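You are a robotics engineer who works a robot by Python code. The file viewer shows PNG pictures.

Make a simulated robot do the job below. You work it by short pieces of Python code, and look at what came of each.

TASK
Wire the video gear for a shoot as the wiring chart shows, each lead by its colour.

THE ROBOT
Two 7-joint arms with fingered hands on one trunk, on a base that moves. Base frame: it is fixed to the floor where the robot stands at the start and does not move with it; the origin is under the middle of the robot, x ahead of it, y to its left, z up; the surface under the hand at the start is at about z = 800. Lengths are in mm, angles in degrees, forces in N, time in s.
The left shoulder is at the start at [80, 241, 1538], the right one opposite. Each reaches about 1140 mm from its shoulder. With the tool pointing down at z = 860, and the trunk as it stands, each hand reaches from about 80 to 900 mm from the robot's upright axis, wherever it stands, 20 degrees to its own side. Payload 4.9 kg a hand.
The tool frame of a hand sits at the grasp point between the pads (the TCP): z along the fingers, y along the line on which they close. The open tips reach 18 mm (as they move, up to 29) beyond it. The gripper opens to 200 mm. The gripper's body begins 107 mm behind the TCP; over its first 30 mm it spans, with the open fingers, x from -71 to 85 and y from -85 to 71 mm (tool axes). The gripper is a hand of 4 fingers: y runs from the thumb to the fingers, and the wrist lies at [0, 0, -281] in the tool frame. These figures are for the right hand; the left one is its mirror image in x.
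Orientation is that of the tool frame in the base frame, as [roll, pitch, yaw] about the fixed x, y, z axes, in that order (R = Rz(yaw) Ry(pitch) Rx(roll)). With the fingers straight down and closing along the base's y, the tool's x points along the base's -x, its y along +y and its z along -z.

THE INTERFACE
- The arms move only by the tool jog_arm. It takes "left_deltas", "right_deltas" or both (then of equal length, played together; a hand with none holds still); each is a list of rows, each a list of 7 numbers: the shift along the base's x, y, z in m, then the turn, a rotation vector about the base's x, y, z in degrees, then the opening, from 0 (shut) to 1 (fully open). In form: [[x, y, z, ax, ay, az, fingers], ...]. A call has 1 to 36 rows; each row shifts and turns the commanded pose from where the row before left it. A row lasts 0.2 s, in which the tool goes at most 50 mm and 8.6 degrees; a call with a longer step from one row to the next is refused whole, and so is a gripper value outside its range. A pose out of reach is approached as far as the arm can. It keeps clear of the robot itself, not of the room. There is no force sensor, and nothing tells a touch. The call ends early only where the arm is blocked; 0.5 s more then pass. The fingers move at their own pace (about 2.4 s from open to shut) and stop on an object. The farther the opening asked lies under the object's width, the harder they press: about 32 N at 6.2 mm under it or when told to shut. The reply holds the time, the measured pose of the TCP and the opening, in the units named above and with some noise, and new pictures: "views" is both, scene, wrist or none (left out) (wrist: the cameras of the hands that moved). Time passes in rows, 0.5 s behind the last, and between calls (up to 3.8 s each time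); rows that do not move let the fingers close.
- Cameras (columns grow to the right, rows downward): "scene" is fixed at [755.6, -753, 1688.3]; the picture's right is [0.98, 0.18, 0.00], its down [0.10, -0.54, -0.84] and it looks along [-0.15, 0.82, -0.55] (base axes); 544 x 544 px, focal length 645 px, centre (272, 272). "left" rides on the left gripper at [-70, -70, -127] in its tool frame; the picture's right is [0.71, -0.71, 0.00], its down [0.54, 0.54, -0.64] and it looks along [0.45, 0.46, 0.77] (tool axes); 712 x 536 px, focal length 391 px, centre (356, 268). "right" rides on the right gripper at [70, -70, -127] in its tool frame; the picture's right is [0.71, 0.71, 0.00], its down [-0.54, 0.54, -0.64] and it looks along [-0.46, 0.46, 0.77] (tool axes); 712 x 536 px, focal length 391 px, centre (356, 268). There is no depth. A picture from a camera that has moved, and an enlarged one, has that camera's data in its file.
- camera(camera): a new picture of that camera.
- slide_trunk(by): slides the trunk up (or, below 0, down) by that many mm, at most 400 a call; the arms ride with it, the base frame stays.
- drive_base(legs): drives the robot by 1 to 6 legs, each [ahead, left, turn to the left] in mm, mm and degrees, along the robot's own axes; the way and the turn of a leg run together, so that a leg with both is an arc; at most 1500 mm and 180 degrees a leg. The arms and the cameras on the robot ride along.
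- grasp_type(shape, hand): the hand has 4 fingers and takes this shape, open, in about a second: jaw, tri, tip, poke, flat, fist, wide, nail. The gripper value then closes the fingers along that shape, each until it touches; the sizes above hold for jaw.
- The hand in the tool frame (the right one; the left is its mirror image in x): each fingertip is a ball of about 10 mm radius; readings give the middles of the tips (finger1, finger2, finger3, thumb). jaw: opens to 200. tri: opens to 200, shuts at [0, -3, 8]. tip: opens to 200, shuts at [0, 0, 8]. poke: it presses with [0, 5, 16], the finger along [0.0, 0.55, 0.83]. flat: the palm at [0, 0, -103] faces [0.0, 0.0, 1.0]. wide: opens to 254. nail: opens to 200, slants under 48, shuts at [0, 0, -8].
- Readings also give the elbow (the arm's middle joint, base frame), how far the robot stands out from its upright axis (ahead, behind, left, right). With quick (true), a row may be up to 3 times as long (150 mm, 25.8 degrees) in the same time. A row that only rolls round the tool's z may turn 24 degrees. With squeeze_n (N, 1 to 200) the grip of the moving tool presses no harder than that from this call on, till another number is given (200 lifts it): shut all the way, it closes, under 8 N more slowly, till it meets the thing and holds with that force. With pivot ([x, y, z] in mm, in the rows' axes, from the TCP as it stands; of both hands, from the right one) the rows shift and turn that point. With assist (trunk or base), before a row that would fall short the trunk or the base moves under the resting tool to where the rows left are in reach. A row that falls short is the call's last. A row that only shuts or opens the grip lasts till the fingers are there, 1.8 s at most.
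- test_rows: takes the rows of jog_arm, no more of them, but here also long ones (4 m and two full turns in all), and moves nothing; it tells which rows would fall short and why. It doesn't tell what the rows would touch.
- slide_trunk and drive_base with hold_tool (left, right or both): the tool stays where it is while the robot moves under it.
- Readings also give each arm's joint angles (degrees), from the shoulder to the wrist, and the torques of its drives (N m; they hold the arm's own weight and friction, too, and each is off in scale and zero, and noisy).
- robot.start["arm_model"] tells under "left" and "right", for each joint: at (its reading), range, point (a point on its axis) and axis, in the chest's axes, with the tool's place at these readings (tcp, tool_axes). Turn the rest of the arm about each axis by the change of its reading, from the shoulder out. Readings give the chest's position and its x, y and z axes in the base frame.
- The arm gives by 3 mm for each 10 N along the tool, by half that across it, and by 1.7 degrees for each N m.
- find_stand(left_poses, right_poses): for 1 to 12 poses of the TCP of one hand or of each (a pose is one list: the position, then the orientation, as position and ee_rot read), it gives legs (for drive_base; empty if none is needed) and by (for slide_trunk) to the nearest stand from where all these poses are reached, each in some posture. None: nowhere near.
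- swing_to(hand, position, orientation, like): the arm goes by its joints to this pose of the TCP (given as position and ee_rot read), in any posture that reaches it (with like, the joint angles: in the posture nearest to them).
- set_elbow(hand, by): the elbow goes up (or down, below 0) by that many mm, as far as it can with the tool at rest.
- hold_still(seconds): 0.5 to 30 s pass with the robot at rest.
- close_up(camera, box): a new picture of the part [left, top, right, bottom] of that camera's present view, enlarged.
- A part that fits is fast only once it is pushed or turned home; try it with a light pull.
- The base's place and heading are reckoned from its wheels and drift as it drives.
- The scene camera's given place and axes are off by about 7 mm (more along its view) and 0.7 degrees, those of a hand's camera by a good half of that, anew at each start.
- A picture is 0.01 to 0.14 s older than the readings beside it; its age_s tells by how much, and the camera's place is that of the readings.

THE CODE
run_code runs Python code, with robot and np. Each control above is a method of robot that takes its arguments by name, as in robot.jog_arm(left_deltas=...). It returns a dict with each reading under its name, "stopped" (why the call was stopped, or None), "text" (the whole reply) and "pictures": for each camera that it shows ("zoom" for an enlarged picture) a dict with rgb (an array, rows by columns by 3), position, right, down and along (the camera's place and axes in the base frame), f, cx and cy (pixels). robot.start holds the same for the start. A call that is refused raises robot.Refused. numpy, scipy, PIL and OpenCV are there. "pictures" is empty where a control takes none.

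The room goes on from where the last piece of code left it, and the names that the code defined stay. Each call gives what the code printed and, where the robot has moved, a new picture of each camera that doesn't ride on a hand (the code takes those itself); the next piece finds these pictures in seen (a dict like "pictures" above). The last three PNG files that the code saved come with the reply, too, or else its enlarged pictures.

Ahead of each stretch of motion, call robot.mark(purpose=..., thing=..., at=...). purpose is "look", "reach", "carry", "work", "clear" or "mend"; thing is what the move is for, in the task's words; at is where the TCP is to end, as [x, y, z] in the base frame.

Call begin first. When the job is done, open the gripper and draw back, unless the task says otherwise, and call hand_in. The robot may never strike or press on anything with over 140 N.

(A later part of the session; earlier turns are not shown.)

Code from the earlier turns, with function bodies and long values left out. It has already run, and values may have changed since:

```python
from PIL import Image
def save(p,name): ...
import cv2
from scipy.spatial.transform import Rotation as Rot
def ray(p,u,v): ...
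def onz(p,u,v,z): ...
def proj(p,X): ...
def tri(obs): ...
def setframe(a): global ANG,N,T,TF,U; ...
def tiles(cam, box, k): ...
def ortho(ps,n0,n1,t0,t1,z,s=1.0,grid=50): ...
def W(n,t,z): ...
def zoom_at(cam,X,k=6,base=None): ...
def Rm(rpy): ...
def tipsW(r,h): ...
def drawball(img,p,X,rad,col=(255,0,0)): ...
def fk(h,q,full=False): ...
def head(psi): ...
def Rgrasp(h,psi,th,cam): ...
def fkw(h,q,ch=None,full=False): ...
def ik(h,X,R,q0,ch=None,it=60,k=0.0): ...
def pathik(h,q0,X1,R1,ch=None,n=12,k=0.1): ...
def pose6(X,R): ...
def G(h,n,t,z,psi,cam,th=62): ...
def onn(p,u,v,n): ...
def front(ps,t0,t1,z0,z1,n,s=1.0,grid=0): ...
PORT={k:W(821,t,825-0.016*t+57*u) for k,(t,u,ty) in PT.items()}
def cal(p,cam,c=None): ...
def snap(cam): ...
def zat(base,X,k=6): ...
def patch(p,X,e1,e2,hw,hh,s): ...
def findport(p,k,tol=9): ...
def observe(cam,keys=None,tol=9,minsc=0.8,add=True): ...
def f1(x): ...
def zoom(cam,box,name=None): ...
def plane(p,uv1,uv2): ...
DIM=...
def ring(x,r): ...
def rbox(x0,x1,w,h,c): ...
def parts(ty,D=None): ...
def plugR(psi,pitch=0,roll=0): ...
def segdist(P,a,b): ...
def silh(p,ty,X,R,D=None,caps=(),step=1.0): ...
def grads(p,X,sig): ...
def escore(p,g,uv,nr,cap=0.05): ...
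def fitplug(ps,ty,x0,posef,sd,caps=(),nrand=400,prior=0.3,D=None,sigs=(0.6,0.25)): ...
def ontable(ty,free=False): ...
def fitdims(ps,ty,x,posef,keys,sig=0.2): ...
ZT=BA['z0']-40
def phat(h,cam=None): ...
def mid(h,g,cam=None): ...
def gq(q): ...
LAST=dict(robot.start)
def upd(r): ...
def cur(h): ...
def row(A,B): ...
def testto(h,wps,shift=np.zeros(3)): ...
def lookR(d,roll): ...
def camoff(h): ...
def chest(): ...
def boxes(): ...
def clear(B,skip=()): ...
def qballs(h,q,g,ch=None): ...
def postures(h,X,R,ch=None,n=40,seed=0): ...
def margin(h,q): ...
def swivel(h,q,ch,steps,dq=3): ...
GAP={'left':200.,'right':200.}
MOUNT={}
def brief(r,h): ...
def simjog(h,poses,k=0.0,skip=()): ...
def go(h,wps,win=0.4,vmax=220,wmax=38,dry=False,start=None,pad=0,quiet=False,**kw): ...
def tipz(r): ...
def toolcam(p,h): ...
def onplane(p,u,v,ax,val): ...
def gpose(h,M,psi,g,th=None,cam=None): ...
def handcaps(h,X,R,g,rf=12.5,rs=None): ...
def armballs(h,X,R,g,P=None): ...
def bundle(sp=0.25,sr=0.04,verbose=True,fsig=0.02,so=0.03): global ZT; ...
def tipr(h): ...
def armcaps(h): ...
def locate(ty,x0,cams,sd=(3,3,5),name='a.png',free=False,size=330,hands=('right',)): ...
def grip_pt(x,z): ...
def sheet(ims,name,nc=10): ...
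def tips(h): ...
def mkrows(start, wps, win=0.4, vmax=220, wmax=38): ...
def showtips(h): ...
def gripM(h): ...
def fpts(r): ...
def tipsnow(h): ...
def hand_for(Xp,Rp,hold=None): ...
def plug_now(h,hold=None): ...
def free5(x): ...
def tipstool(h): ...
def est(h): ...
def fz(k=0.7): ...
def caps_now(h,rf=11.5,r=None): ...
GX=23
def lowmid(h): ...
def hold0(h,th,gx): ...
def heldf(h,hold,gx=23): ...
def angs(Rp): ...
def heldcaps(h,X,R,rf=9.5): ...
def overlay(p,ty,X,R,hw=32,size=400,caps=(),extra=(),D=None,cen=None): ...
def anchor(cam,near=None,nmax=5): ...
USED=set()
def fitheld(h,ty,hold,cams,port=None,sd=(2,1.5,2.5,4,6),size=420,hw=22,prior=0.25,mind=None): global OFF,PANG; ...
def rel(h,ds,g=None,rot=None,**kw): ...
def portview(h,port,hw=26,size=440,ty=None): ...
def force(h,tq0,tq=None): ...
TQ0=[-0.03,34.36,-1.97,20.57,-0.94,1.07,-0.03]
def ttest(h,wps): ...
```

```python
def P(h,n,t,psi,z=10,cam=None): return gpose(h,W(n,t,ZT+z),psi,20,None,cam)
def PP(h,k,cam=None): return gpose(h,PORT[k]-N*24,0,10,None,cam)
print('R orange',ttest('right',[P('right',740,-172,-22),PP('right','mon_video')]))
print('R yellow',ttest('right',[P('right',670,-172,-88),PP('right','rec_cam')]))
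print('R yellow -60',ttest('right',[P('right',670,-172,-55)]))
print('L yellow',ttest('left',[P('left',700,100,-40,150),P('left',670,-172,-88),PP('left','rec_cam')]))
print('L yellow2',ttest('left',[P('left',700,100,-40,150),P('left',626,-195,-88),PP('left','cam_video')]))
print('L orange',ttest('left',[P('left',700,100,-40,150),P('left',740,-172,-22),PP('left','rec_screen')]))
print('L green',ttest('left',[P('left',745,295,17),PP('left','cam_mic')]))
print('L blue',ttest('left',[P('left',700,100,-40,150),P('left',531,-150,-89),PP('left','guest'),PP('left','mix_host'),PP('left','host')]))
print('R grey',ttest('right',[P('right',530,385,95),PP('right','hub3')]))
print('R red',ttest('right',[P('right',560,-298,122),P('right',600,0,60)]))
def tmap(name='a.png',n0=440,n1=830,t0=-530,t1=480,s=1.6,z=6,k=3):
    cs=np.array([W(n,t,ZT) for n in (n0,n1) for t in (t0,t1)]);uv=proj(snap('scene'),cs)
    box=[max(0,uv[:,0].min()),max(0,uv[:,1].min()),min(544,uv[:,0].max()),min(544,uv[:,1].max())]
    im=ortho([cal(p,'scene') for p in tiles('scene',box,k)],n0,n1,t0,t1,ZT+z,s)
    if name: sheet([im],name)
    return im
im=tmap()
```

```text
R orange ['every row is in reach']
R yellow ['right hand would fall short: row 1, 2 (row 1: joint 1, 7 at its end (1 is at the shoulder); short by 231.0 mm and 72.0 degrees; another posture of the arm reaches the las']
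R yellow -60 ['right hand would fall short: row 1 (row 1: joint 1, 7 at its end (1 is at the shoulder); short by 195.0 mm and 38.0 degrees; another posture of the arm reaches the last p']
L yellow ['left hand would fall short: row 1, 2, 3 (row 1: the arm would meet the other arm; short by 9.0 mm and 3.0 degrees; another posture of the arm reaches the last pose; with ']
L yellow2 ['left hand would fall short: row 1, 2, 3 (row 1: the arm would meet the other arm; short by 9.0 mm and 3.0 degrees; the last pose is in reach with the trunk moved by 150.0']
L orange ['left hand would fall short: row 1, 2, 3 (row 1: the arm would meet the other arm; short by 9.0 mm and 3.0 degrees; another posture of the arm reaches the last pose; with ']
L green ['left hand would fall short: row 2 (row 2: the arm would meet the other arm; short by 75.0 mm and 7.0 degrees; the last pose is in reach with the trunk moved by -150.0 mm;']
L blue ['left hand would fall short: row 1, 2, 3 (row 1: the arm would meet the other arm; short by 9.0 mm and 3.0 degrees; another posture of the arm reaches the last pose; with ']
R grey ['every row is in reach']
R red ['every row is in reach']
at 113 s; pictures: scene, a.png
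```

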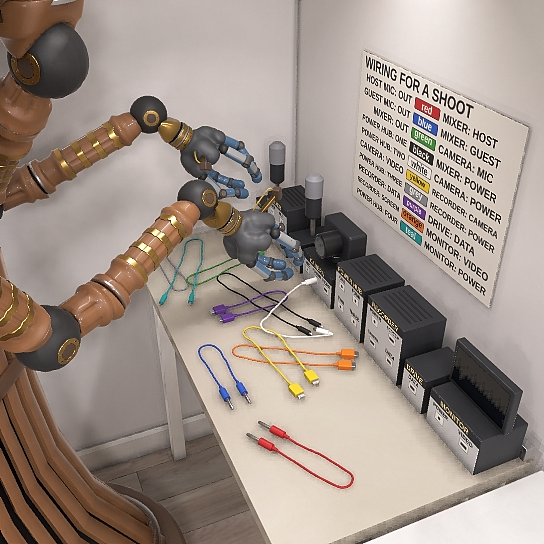

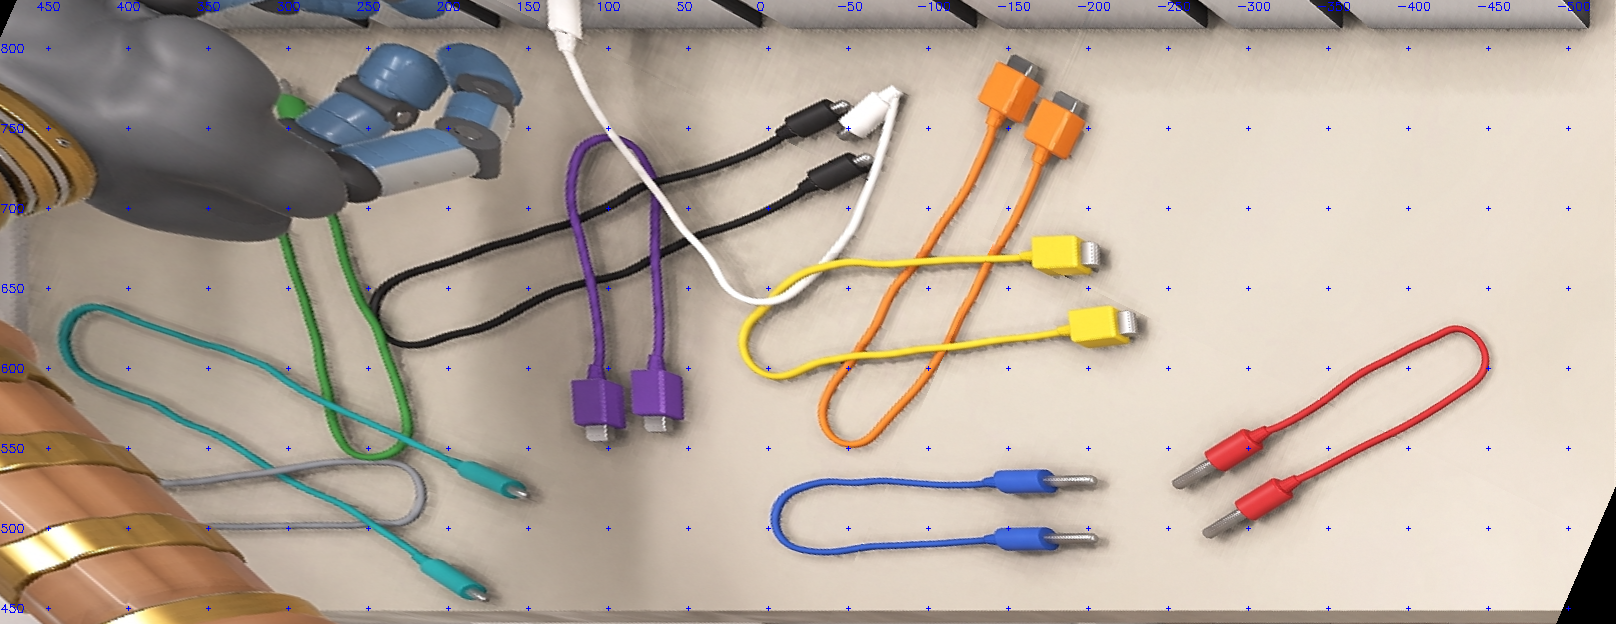

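```python
GPRE={'b':29,'m':29,'j':32,'h':42,'u':42};GTOUCH={'b':15,'m':15,'j':18,'h':27,'u':27};GSHUT={'b':6,'m':6,'j':9,'h':18,'u':18}
def est0(h):
    p=robot.camera(camera=h)['pictures'][h];s=1 if h=='right' else -1
    Rc=Rot.from_matrix(np.stack([p['right'],p['down'],p['along']],1)).as_matrix();R=Rc@MOUNT[h].T
    return np.array(p['position'])-R@np.array([s*69.7,-69.7,-126.8]),R
def shift(h):
    d=np.array(LAST[h+'_position'])-est0(h)[0]
    return d/2 if np.linalg.norm(d)<5 else np.zeros(3)
def est(h):
    X,R=est0(h);d=np.array(LAST[h+'_position'])-X
    return X+(d/2 if np.linalg.norm(d)<5 else 0),R
def snap(cam):
    p=cal(robot.camera(camera=cam)['pictures'][cam],cam)
    p['shift']=shift(cam) if cam!='scene' else np.zeros(3);p['position']=p['position']+p['shift'];return p
def zat(base,X,k=6):
    p=cal(zoom_at(base['cam'],X,k,base),base['cam']);p['position']=p['position']+base.get('shift',0);return p
def grasp_pose(h,ty,x,th=None,z=8.0,gx=None):
    M=W(x[0],x[1],ZT+z)-(gx or GX)*head(x[2]);return gpose(h,M,x[2],GTOUCH[ty],th)[:2]
def hover(h,ty,x,via=(),th=None,dry=False,up=24,**kw):
    X1,R1=grasp_pose(h,ty,x,th);g=GPRE[ty]
    wp=[(v[0],v[1],g) for v in via]+[(X1+U*(up+25),R1,g),(X1+U*up,R1,g,80)]
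    return go(h,wp,dry=dry,**kw)
def fzh(h,k=0.62): return cv2.resize(zoom(h,[200,100,520,340])['rgb'],None,fx=k,fy=k,interpolation=cv2.INTER_AREA)
def pinch(h,ty,x,th=None,z=8.0,lift=True,gx=None):
    X1,R1=grasp_pose(h,ty,x,th,z,gx)
    r=go(h,[(X1+U*3,R1,GPRE[ty],40)],win=0.2,quiet=True);print('  down',[f1(t) for t in (tips(h)@TF-[0,0,ZT])[1:3]],r[h+'_joint torques'],f1((est(h)[0]-X1)@TF));ims=[fzh(h)]
    r=rel(h,[[0,0,-2],[0,0,-1],[0,0,0]],GSHUT[ty]);print('  shut',[f1(t) for t in (tips(h)@TF-[0,0,ZT])[1:3]]);ims+=[fzh(h)]
    return ims
def lift(h): 
    r=rel(h,[[0,0,5],[0,0,8],[0,0,11],[0,0,11]]);return [fzh(h)]
xo,i0=locate('h',(760,-188,-22),['scene'],sd=(3,3,4),name=None)
hover('right','h',xo,th=44,dry=True)
robot.mark(purpose='reach',thing='orange lead',at=f1(grasp_pose('right','h',xo,44)[0]))
r=hover('right','h',xo,th=44)
xo,i1=locate('h',xo,['right'],sd=(1.5,1.5,2),name=None)
sheet(i0+i1+[snap('right')['rgb'][60:400,120:600]],'a.png')
```

```text
plug [762.0, -185.1, -27.0] 0.8
10 rows (array([-92.,  24.,  50.,  86., -44., -65., 172.]), 0, (17, 'finger', 'table'), array([ 165., -151., 1010.])) ['every row is in reach']
right t 115.2 stop None gap 40.2 q [-92.  23.  48.  87. -43. -66. 173.] elb [ 164. -160. 1006.] tq [0.65, 24.93, -4.3, 18.93, -0.98, 1.04, 0.07]
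  err [-0.0, -0.6, 0.4] [-0.   0.2  0.1]
plug [760.2, -184.2, -27.2] 0.82
at 115 s; pictures: scene, a.png
```

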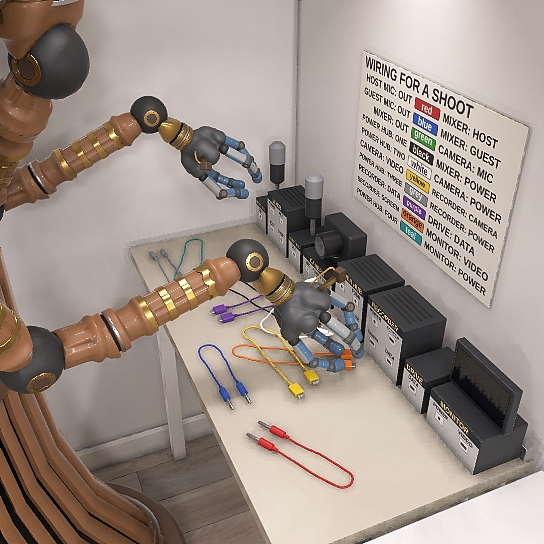

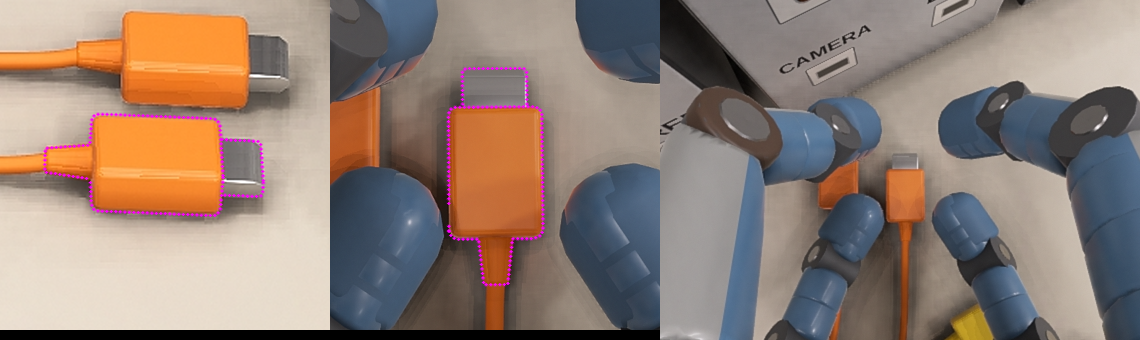

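```python
ims=pinch('right','h',xo,th=44)
robot.mark(purpose='carry',thing='orange lead to MONITOR: VIDEO',at=f1(PORT['mon_video']-N*45))
ims+=lift('right')
sheet(ims,'a.png')
```

```text
down [[728.7, -191.1, 10.5], [749.6, -153.1, 11.1]] [0.24, 23.66, -4.62, 15.92, -0.38, 0.54, 0.03] [1.4, 0.5, 5.1]
right t 117.3 stop None gap 25.7 tq [0.48, 23.82, -5.04, 18.34, -1.2, 0.99, 0.04] 
  tips [[8.1, 1.8, -1.8], [6.0, 17.2, 3.9], [-14.1, -8.8, 2.4], [-0.1, -9.0, 1.2]]
  shut [[736.2, -190.0, 18.2], [752.9, -162.0, 22.1]]
right t 118.6 stop None gap 25.7 tq [0.62, 24.72, -5.24, 18.4, -1.08, 1.07, -0.04] 
  tips [[8.1, 1.8, -1.8], [6.8, 17.5, 3.9], [-14.1, -8.8, 2.4], [-0.1, -9.0, 1.2]]
at 119 s; pictures: scene, a.png
```

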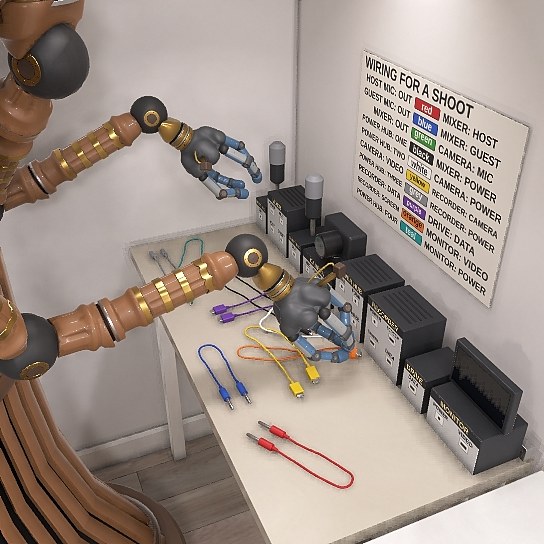

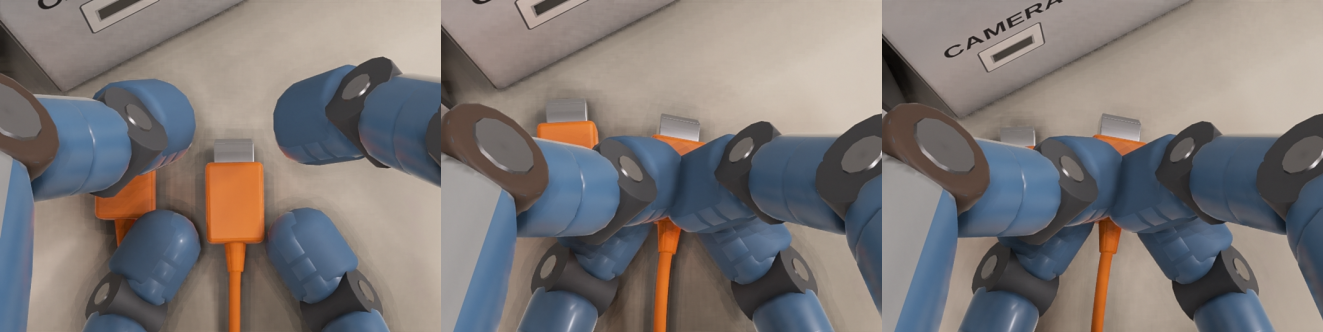

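```python
HOLD=hold0('right',44,24);HOLD=(HOLD[0],HOLD[1]@Rot.from_euler('ZYX',[-6,0,6],degrees=True).as_matrix())
HOLD,i0=fitheld('right','h',HOLD,['right'],sd=(2,2,2,4,5,5))
def carry(h,ty,port,hold,via=(),gapn=14,dry=False,vmax=160,back=35,upz=10,roll=0):
    Xt,Rt=hand_for(PORT[port]-N*(gapn+DIM[ty]['pl']),plugR(0,0,roll),hold);g=GAP[h]
    wp=[(v[0],v[1],g)+tuple(v[3:]) for v in via]+[(Xt-N*back+U*upz,Rt,g),(Xt,Rt,g,70)]
    return go(h,wp,dry=dry,vmax=vmax)
carry('right','h','mon_video',HOLD,dry=True)
r=carry('right','h','mon_video',HOLD);showtips('right')
H2,i1=fitheld('right','h',HOLD,['right','scene'],'mon_video',sd=(2,2,2.5,3,6,6))
sheet(i0+i1,'a.png')
```

```text
held [0.3, -1.3, -2.2, -0.9, -7.6, 6.7] 0.58 angles [-33.4, -7.9, 12.7] tip [773.2, -194.3, 843.9]
14 rows (array([-63.,  18.,  58.,  91.,   9., -54.,  87.]), 0, (22, 'finger', 'table'), array([ 184., -260.,  989.])) ['every row is in reach']
right t 121.8 stop None gap 24.3 q [-65.  17.  59.  93.  10. -55.  88.] elb [ 178. -262.  985.] tq [0.64, 20.35, -3.02, 20.05, 0.98, 1.19, 0.05]
  err [-0.9, 1.2, 0.4] [ 0.1 -0.1  0.2]
  tips [[5.9, 2.6, -1.1], [7.1, 16.0, 4.7], [-14.1, -8.8, 2.4], [-0.1, -9.0, 1.2]] 
  in table frame [[768.0, -478.3, 55.6], [768.3, -490.8, 47.9], [764.6, -458.6, 43.7], [770.9, -465.4, 54.3]]
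  right anchored [1.5, 0.2, 1.0] 2
  rays miss by [0.1, 0.1]
held [0.8, 0.2, -0.8, -0.9, -1.8, 2.7] 0.51 angles [-0.7, -1.7, 2.8] tip-port [-12.6, 1.2, -0.4]
at 122 s; pictures: scene, a.png
```

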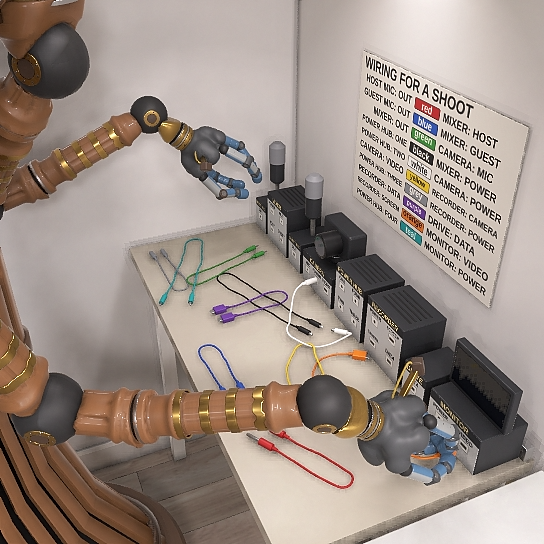

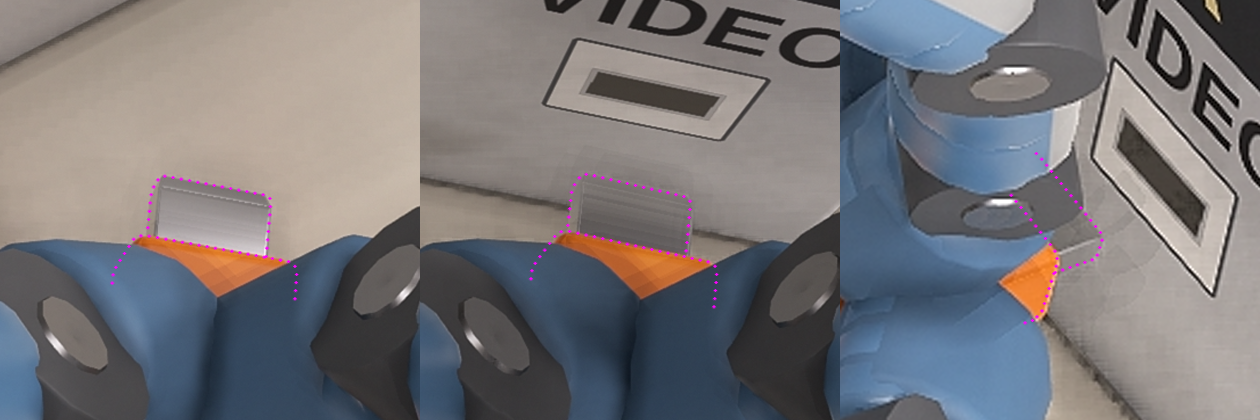

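```python
def align(h,ty,hold,gapn=3,fixang=True,roll=None):
    # relative move from the last measurement (OFF, PANG), turning about the tip
    X,R=est(h);Xp=X+R@hold[0];Rp=R@hold[1];tip=Xp+Rp[:,0]*DIM[ty]['pl']
    Rn=plugR(0,0,(0 if ty in 'hu' else PANG[2]) if roll is None else roll) if fixang else Rp
    D=Rn@Rp.T;tip2=tip+TF@(np.array([-gapn,0,0])-OFF)
    X2=tip2+D@(X-tip);R2=D@R;d=X2-X
    return go(h,[(X2-N*max(0,d@N)*0.4,R2,GAP[h],30),(X2,R2,GAP[h],25)],win=0.2,start=(X,R,GAP[h]),quiet=True)
robot.mark(purpose='work',thing='orange lead into MONITOR: VIDEO',at=f1(est('right')[0]+N*24))
r=align('right','h',H2);TQ0=r['right_joint torques']
H2,i1=fitheld('right','h',H2,['right','scene'],'mon_video',sd=(1,1,1,2,3,3),size=520,hw=17)
sheet(i1,'a.png')
```

```text
right anchored [1.4, -0.0, 0.2] 2
  rays miss by [0.2, 0.2]
held [1.6, 0.3, -0.0, -0.0, 1.5, 2.1] 0.43 angles [-0.1, 1.5, 2.2] tip-port [-2.5, -0.1, 0.1]
at 124 s; pictures: scene, a.png
```

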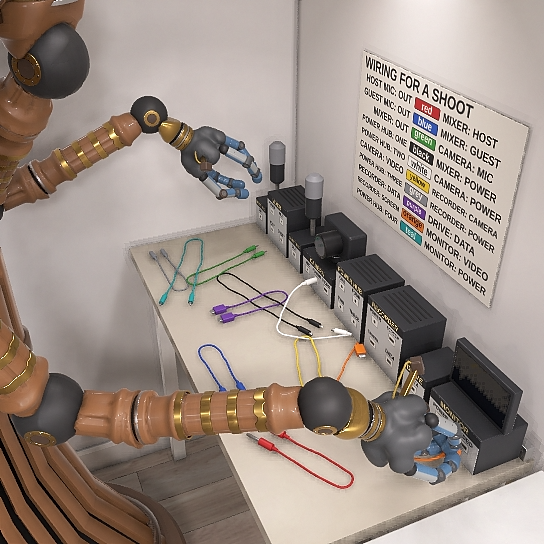

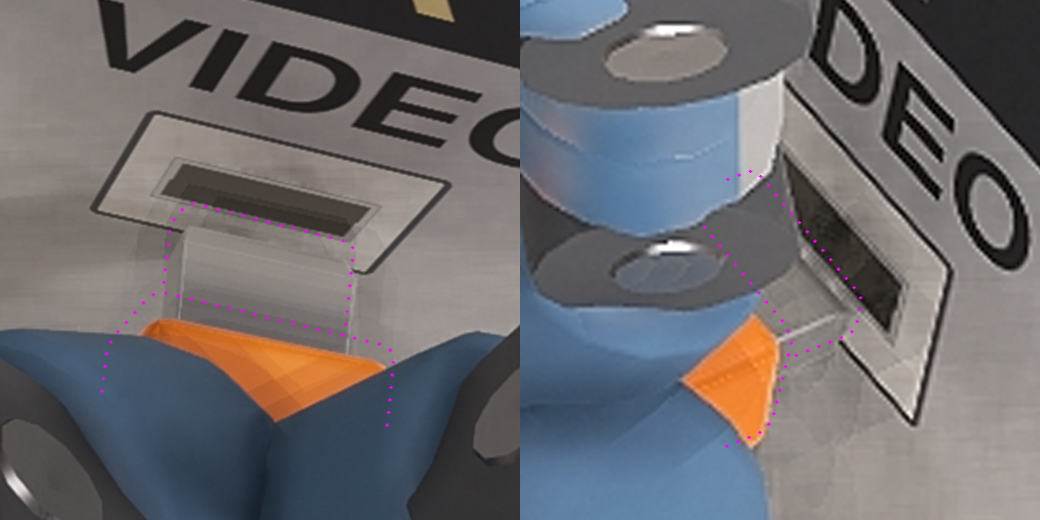

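```python
def check(h,ty,hold,port,size=420,hw=16):
    global OFF,PANG
    s,ks=anchor(h,port);X,R=est(h);X=X+s;Xp=X+R@hold[0];Rp=R@hold[1];pl=DIM[ty]['pl']
    OFF=(Xp+Rp[:,0]*pl-PORT[port])@TF;PANG=angs(Rp);print('check',f1(s@TF),len(ks),'tip-port',f1(OFF),PANG);ims=[]
    for c in (h,'scene'):
        b=snap(c);d=(Xp-b['position'])@b['along'];p=zat(b,Xp+Rp[:,0]*(pl/2+3),float(np.clip(536*d/(b['f']*(55+pl)),1.2,6)))
        if c==h: p['position']=p['position']+s
        ims.append(overlay(p,ty,Xp,Rp,size=size,hw=hw+pl/3,caps=heldcaps(h,X,R),cen=Xp+Rp[:,0]*(pl/2+2)))
    return ims
o,Rr=HOLD;Rn=Rr@Rot.from_euler('ZYX',[-0.9,1.8,2.7],degrees=True).as_matrix()
H1=(o-Rr[:,0]*23+Rr@np.array([0.8,0.2,-0.8])+Rn[:,0]*23,Rn)
sheet(check('right','h',H1,'mon_video',size=520),'a.png')
```

```text
check [1.4, -0.0, 0.2] 2 tip-port [-4.1, -0.3, -0.8] [-0.1, 0.0, 0.2]
at 124 s; pictures: a.png
```

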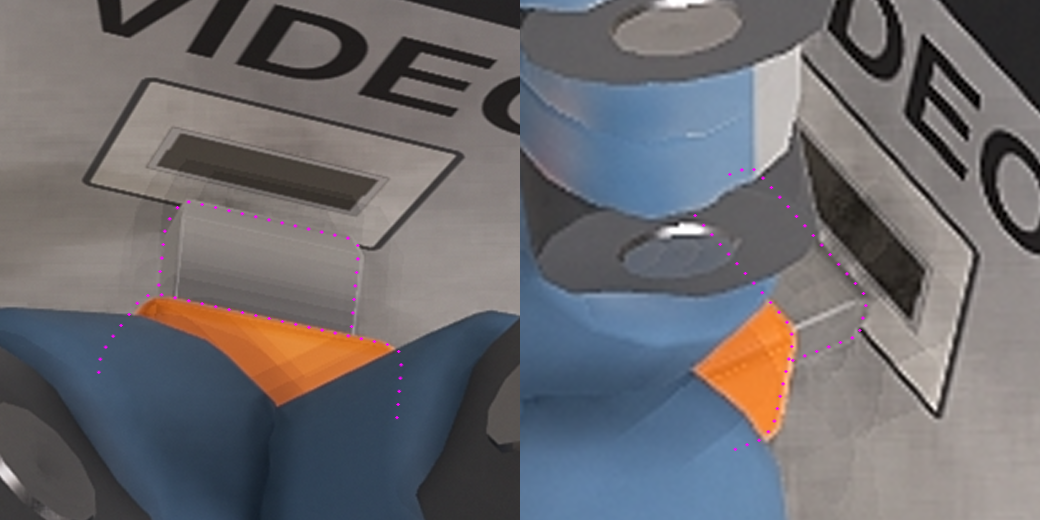

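```python
def push(h,total,corr=(0,0),tq0=None,step=3.0):
    n=int(np.ceil(total/step));ds=[[total/n,0,0] for i in range(n)]
    if any(corr): ds=[[0,corr[0],corr[1]]]+ds;ds[0][0]=min(1.0,ds[1][0]);ds[1][0]-=ds[0][0]
    r=rel(h,ds);F=force(h,tq0 or TQ0);print('  force',F);return F
F=push('right',10,-OFF[1:],step=2.5)
i1=portview('right','mon_video',size=400)
sheet(i1,'a.png')
```

```text
right t 125.0 stop None gap 24.5 tq [-0.96, 25.37, -4.85, 20.16, 1.93, 1.67, 0.07] 
  tips [[6.0, 3.3, -1.0], [6.2, 17.6, 5.8], [-14.1, -8.8, 2.4], [-0.1, -9.0, 1.2]]
  force [3.9, 1.5, 0.8]
at 125 s; pictures: scene, a.png
```

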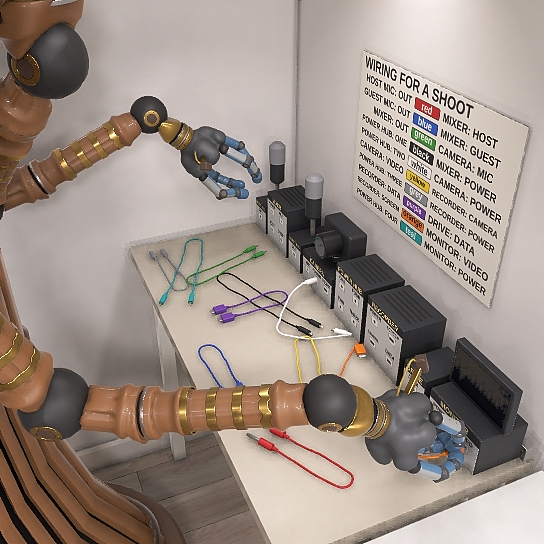

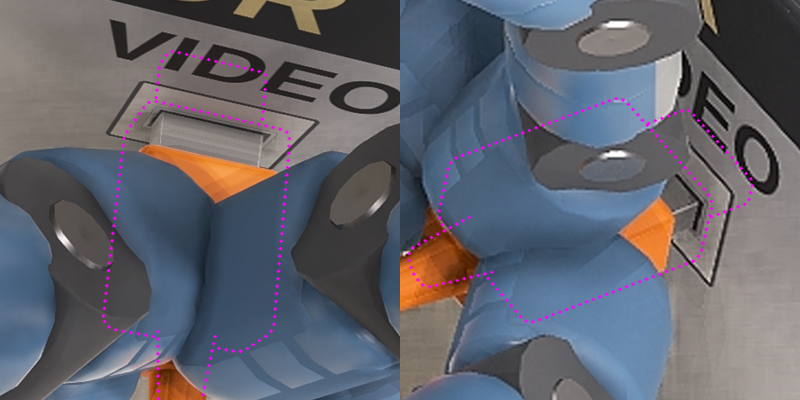

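```python
F=push('right',9.5,step=2.5)
USED.add('mon_video')
sheet(portview('right','mon_video',size=400),'a.png')
```

```text
right t 126.1 stop None gap 24.5 tq [-0.54, 28.5, -5.62, 19.23, 2.15, 2.25, 0.03] 
  tips [[6.0, 3.3, -1.0], [6.2, 17.6, 5.8], [-14.1, -8.8, 2.4], [-0.1, -9.0, 1.2]]
  force [10.7, 0.4, -1.5]
at 126 s; pictures: scene, a.png
```

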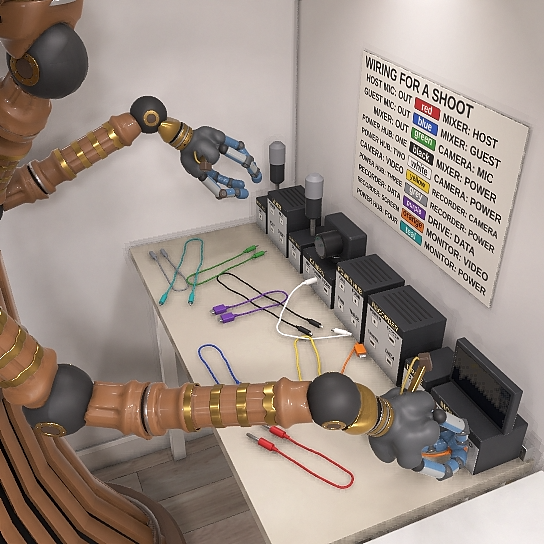

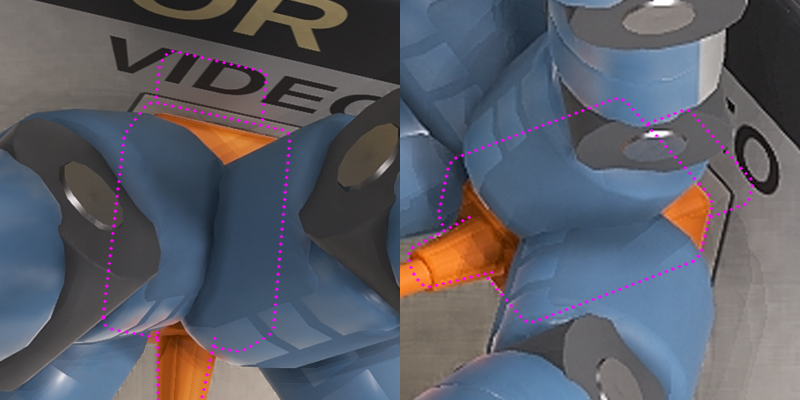

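```python
def release(h,ty,seat=1.5,out=((-12,0,12),(-18,0,22),(-12,0,18))):
    g=GAP[h];go_=36 if ty in 'hu' else 27 if ty!='j' else 30
    ds=([[seat/2,0,0,0,0,0,g]]*2+[[0,0,0,0,0,0,g]] if seat else [])+[[d[0],d[1],d[2],0,0,0,go_] for d in [(-4,0,0),(-2,0,0),(-2,0,0),(-3,0,0.5),(-5,0,3)]+list(out)]
    return rel(h,ds)
robot.mark(purpose='clear',thing='orange lead in MONITOR: VIDEO',at=f1(est('right')[0]+TF@[-58,0,55]))
r=release('right','h')
sheet(portview('right','mon_video',size=400,hw=30)+[tmap(None,520,830,-330,200,1.6)],'a.png')
```

```text
right t 128.7 stop None gap 36.3 tq [0.99, 17.67, -2.26, 19.55, 1.1, 1.23, 0.01] 
  tips [[28.4, 0.5, 7.4], [0.1, 27.8, 8.3], [-26.4, 0.5, 7.7], [0.2, -27.5, 7.6]]
at 129 s; pictures: scene, a.png
```

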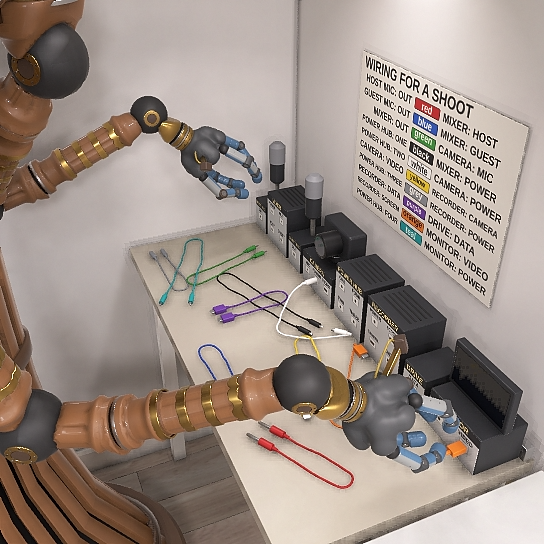

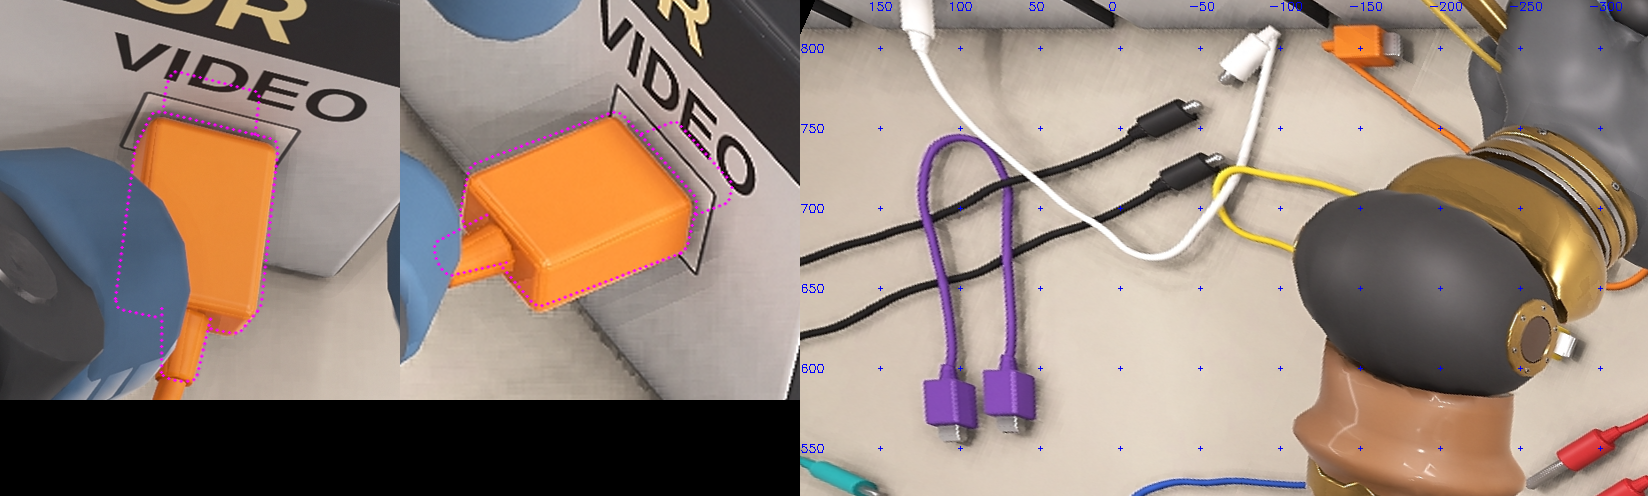

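```python
def hmap(h,n0,n1,t0,t1,s=1.6,z=4,k=2):
    sh=shift(h);ps=[cal(p,h) for p in tiles(h,[0,0,712,536],k)]
    for p in ps: p['position']=p['position']+sh
    return ortho(ps,n0,n1,t0,t1,ZT+z,s)
sheet([hmap('right',480,830,-530,-60,1.8),tmap(None,480,830,-530,-60,1.8)],'a.png')
```

```text
at 129 s; pictures: a.png
```

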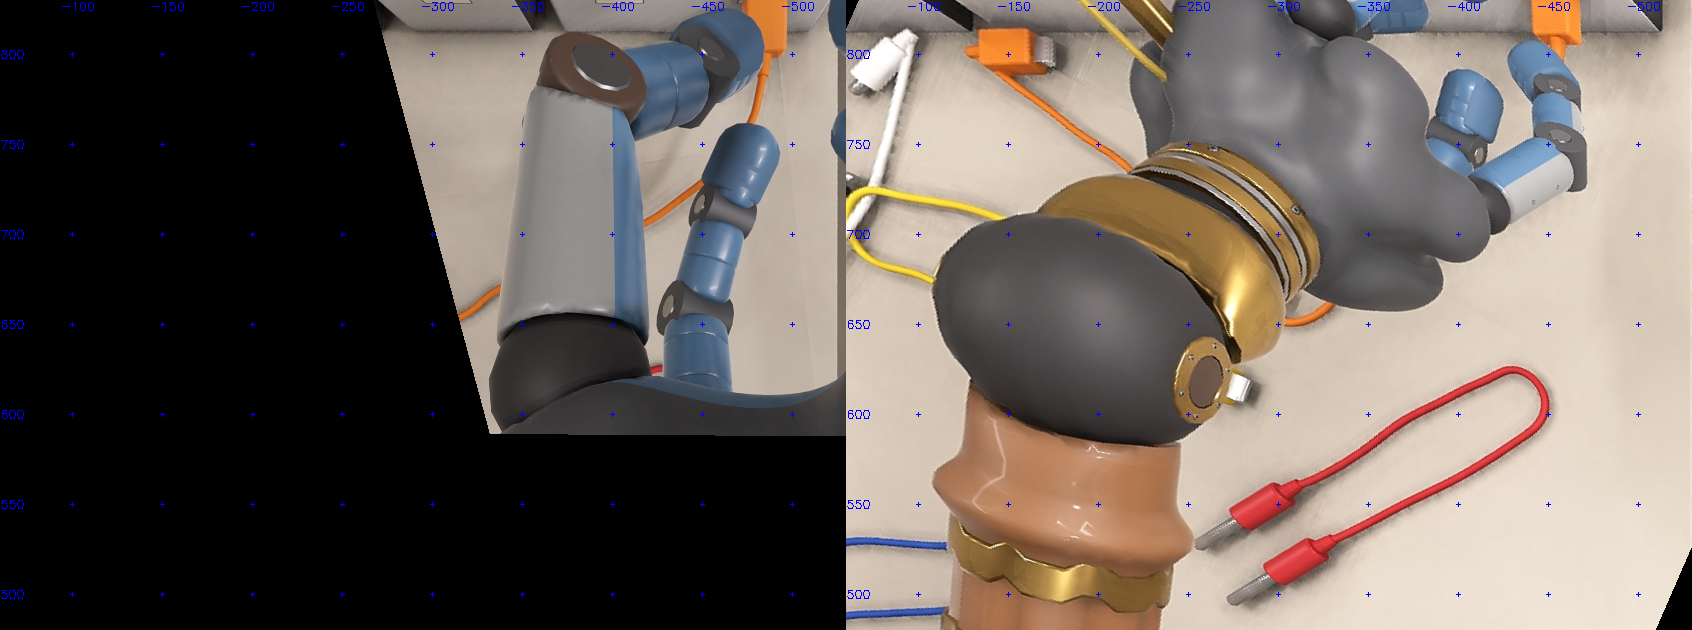

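```python
pk=gpose('right',W(535,-450,ZT+75),5,29,46)
go('right',[pk],dry=True)
robot.mark(purpose='clear',thing='room for the left hand at the yellow lead',at=f1(pk[0]))
r=go('right',[pk],vmax=180)
im=tmap()
```

```text
7 rows (array([-71., -21.,  51., 125.,  26., -65., 124.]), 0, (59, 'finger', 'row'), array([ -58., -417.,  983.])) ['every row is in reach']
right t 130.9 stop None gap 28.4 q [-70. -22.  49. 125.  25. -64. 125.] elb [ -62. -419.  982.] tq [0.3, 0.46, 3.42, 19.37, 0.58, 1.13, -0.02]
  err [2.1, 2.0, -1.2] [-0.2 -0.4 -0.1]
at 131 s; pictures: scene, a.png
```

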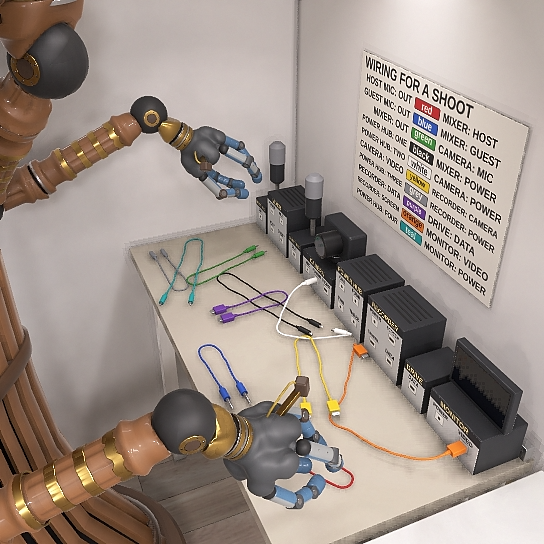

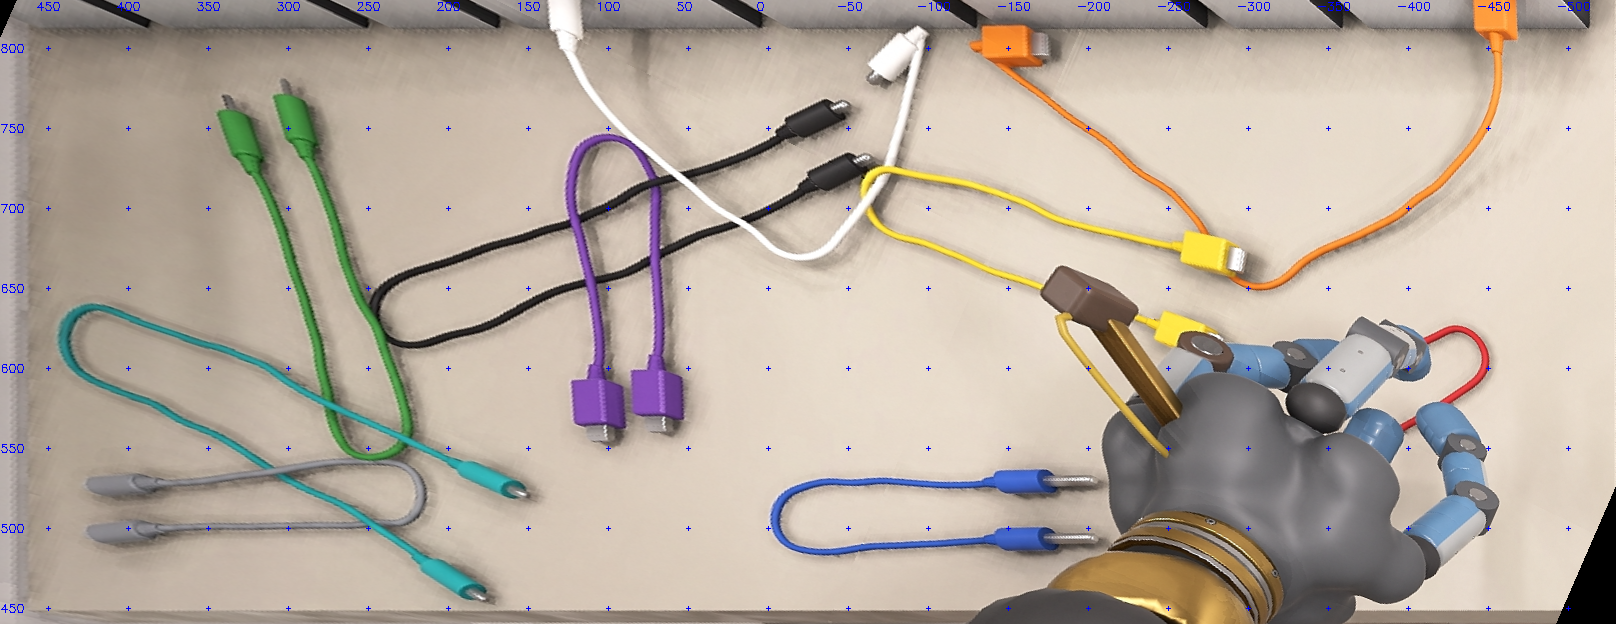

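```python
xy1,i0=locate('h',(669,-286,-103),['scene'],sd=(3,3,4),name=None,free=True)
def trace(h,wps,k=0.0,**kw):
    rows,poses=mkrows(est(h)+(GAP[h],),wps,**kw);q=np.array(LAST[h+'_joint angles']);o=[];em=0;cl=(1e9,)
    for X,R,g in poses:
        q,e=ik(h,X,R,q,chest(),it=12,k=k);em=max(em,e);o.append(round(float(fkw(h,q,chest(),True)[2][3]@T)));cl=min(cl,clear(qballs(h,q,g),('table',)))
    print(len(rows),'rows; q',q.round(),'err',round(em),'elbow t',o[::2],'clear',cl)
    print('  ',ttest(h,wps))
for cam in 'TR':
    A=gpose('left',W(690,60,ZT+150),-55,42,46,cam);B=gpose('left',W(675,-262,ZT+35),-103,42,46,cam);C=gpose('left',PORT['cam_video']-N*24,0,18,53,cam);D=gpose('left',PORT['rec_cam']-N*24,0,18,53,cam)
    print(cam);trace('left',[A,B]);trace('left',[A,B,C]);trace('left',[A,B,D])
sheet(i0+[tmap(None,590,740,-330,-180,3,k=6)],'a.png')
```

```text
plug [669.2, -287.3, -102.8, -0.7] 0.66
T
19 rows; q [-35.   1.  48. 107.  45. -97.  63.] err 0 elbow t [322, 317, 301, 279, 255, 237, 227, 197, 143, 78] clear (59, 'palm', 'rec/hub')
   ['every row is in reach']
33 rows; q [  5. -23.  11. 125. -14. -52. 159.] err 0 elbow t [322, 317, 301, 279, 255, 237, 227, 198, 145, 89, 138, 196, 228, 235, 221, 195, 169] clear (-1, 'finger', 'row')
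   ['every row is in reach']
33 rows; q [ 51. -16. -50. 114. -40. -57. 169.] err 0 elbow t [322, 317, 301, 279, 255, 237, 227, 198, 145, 87, 122, 166, 189, 190, 175, 151, 53] clear (-1, 'finger', 'row')
   ['every row is in reach']
R
16 rows; q [-90. -24.  82. 107.  62. -75. -11.] err 0 elbow t [322, 332, 354, 372, 374, 354, 313, 251, 218] clear (54, 'elbow', 'lwall')
   ['every row is in reach']
30 rows; q [ -5. -25.  18. 124. -16. -53.  74.] err 0 elbow t [322, 332, 354, 372, 374, 354, 314, 254, 233, 265, 289, 293, 276, 246, 212, 196] clear (-1, 'finger', 'row')
   ['every row is in reach']
30 rows; q [-34. -10.  20. 114. -36. -69.  96.] err 0 elbow t [322, 332, 354, 372, 374, 354, 314, 254, 223, 233, 242, 235, 214, 186, 152, 132] clear (-1, 'finger', 'row')
   ['every row is in reach']
at 131 s; pictures: scene, a.png
```

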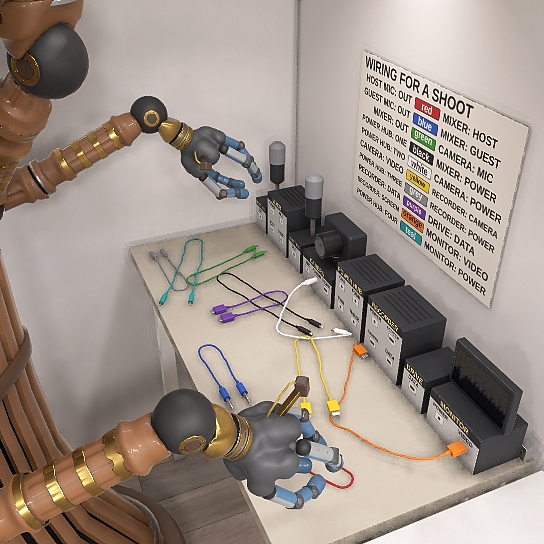

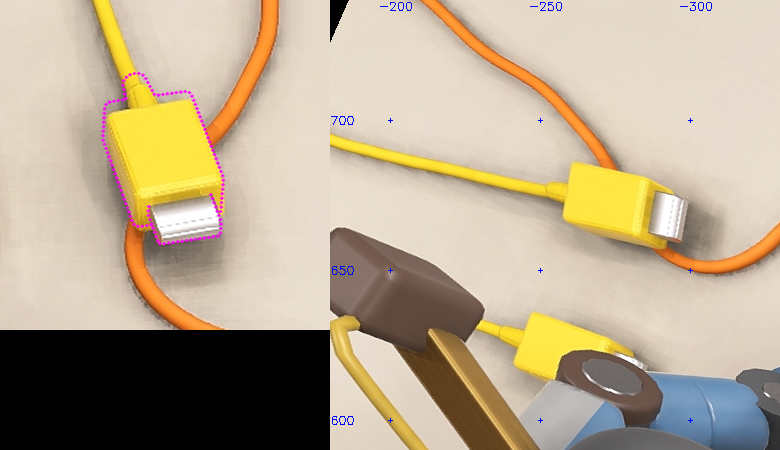

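```python
xy=np.array([618,-271,-108.])
A=gpose('left',W(670,40,ZT+150),-60,42,46)
hover('left','h',xy,via=[A],th=45,dry=True)
robot.mark(purpose='reach',thing='yellow lead',at=f1(grasp_pose('left','h',xy,45)[0]))
r=hover('left','h',xy,via=[A],th=45)
res,ims=observe('left',minsc=0.92);print({k:f1(v[1:]) for k,v in res.items()})
xy,i1=locate('h',xy,['left'],sd=(3,3,4),name=None,hands=('left',))
sheet(i1+[snap('left')['rgb'][40:400]],'a.png')
```

```text
20 rows (array([-38.,  -5.,  47., 111.,  49., -97.,  64.]), 0, (17, 'finger', 'table'), array([320., 113., 961.])) ['every row is in reach']
left t 136.1 stop None gap 41.8 q [-35.  -6.  43. 113.  49. -96.  64.] elb [321. 118. 960.] tq [-0.68, 9.74, -0.4, 15.03, 1.7, 0.63, 0.1]
  err [-0.8, 0.3, -2.6] [0.3 0.  0.1]
{}
plug [614.6, -274.6, -110.0] 0.84
at 136 s; pictures: scene, a.png
```

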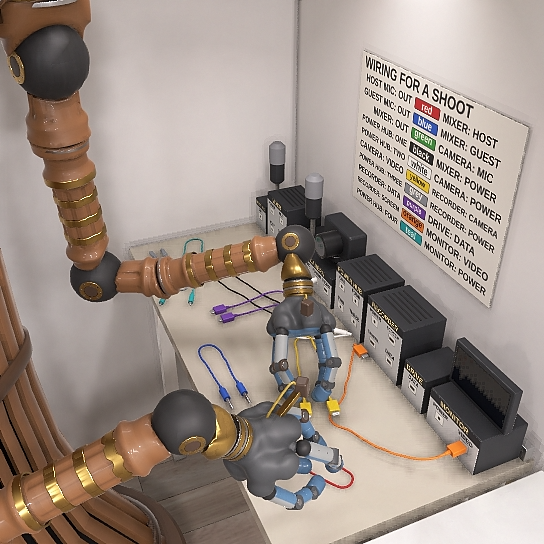

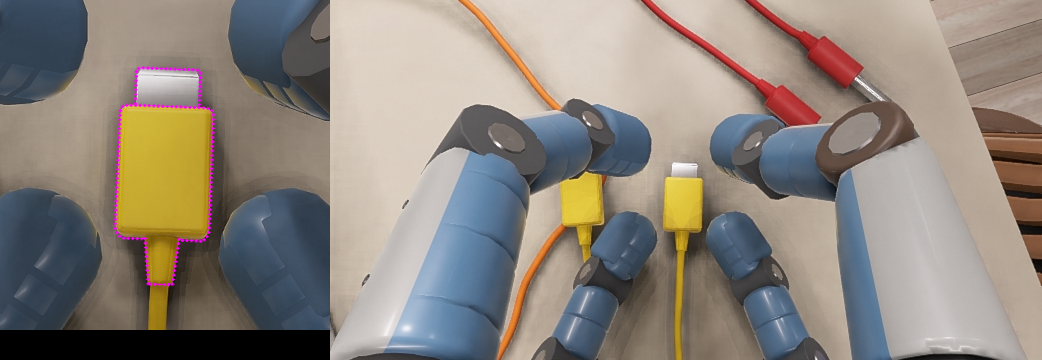

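```python
xs,i1=locate('h',xy,['scene'],sd=(2,2,1),name=None,hands=('left','right'),size=300)
pz=toolcam(cal(zoom('left',[200,110,520,350]),'left'),'left');im=np.array(pz['rgb']).astype(np.uint8).copy()
for tp in LAST['left_fingertips']: drawball(im,pz,np.array(tp),10)
ims=pinch('left','h',xy,th=45,gx=22.5)
robot.mark(purpose='carry',thing='yellow lead to RECORDER: CAMERA',at=f1(PORT['rec_cam']-N*45))
ims+=lift('left')
sheet(i1+[cv2.resize(im,None,fx=.6,fy=.6,interpolation=cv2.INTER_AREA)]+ims[1:],'a.png')
```

```text
plug [616.1, -274.3, -109.5] 0.65
  down [[643.7, -258.2, 11.4], [602.6, -242.5, 9.9]] [-1.27, 8.42, -1.47, 12.95, 1.22, 0.48, 0.08] [0.0, 0.0, 5.7]
left t 138.4 stop None gap 31.0 tq [-0.98, 9.53, -0.83, 14.44, 1.85, 0.65, 0.1] 
  tips [[-6.6, 1.7, -2.8], [-6.1, 17.3, 3.2], [14.5, -9.5, 1.8], [0.3, -10.3, 0.3]]
  shut [[639.6, -261.5, 20.4], [607.4, -252.1, 24.4]]
left t 140.3 stop None gap 31.0 tq [-0.19, 11.45, -0.84, 13.81, 1.79, 0.71, 0.09] 
  tips [[-6.6, 1.7, -2.8], [-6.1, 17.3, 3.2], [13.6, -9.1, 1.6], [0.3, -10.3, 0.3]]
at 141 s; pictures: scene, a.png
```

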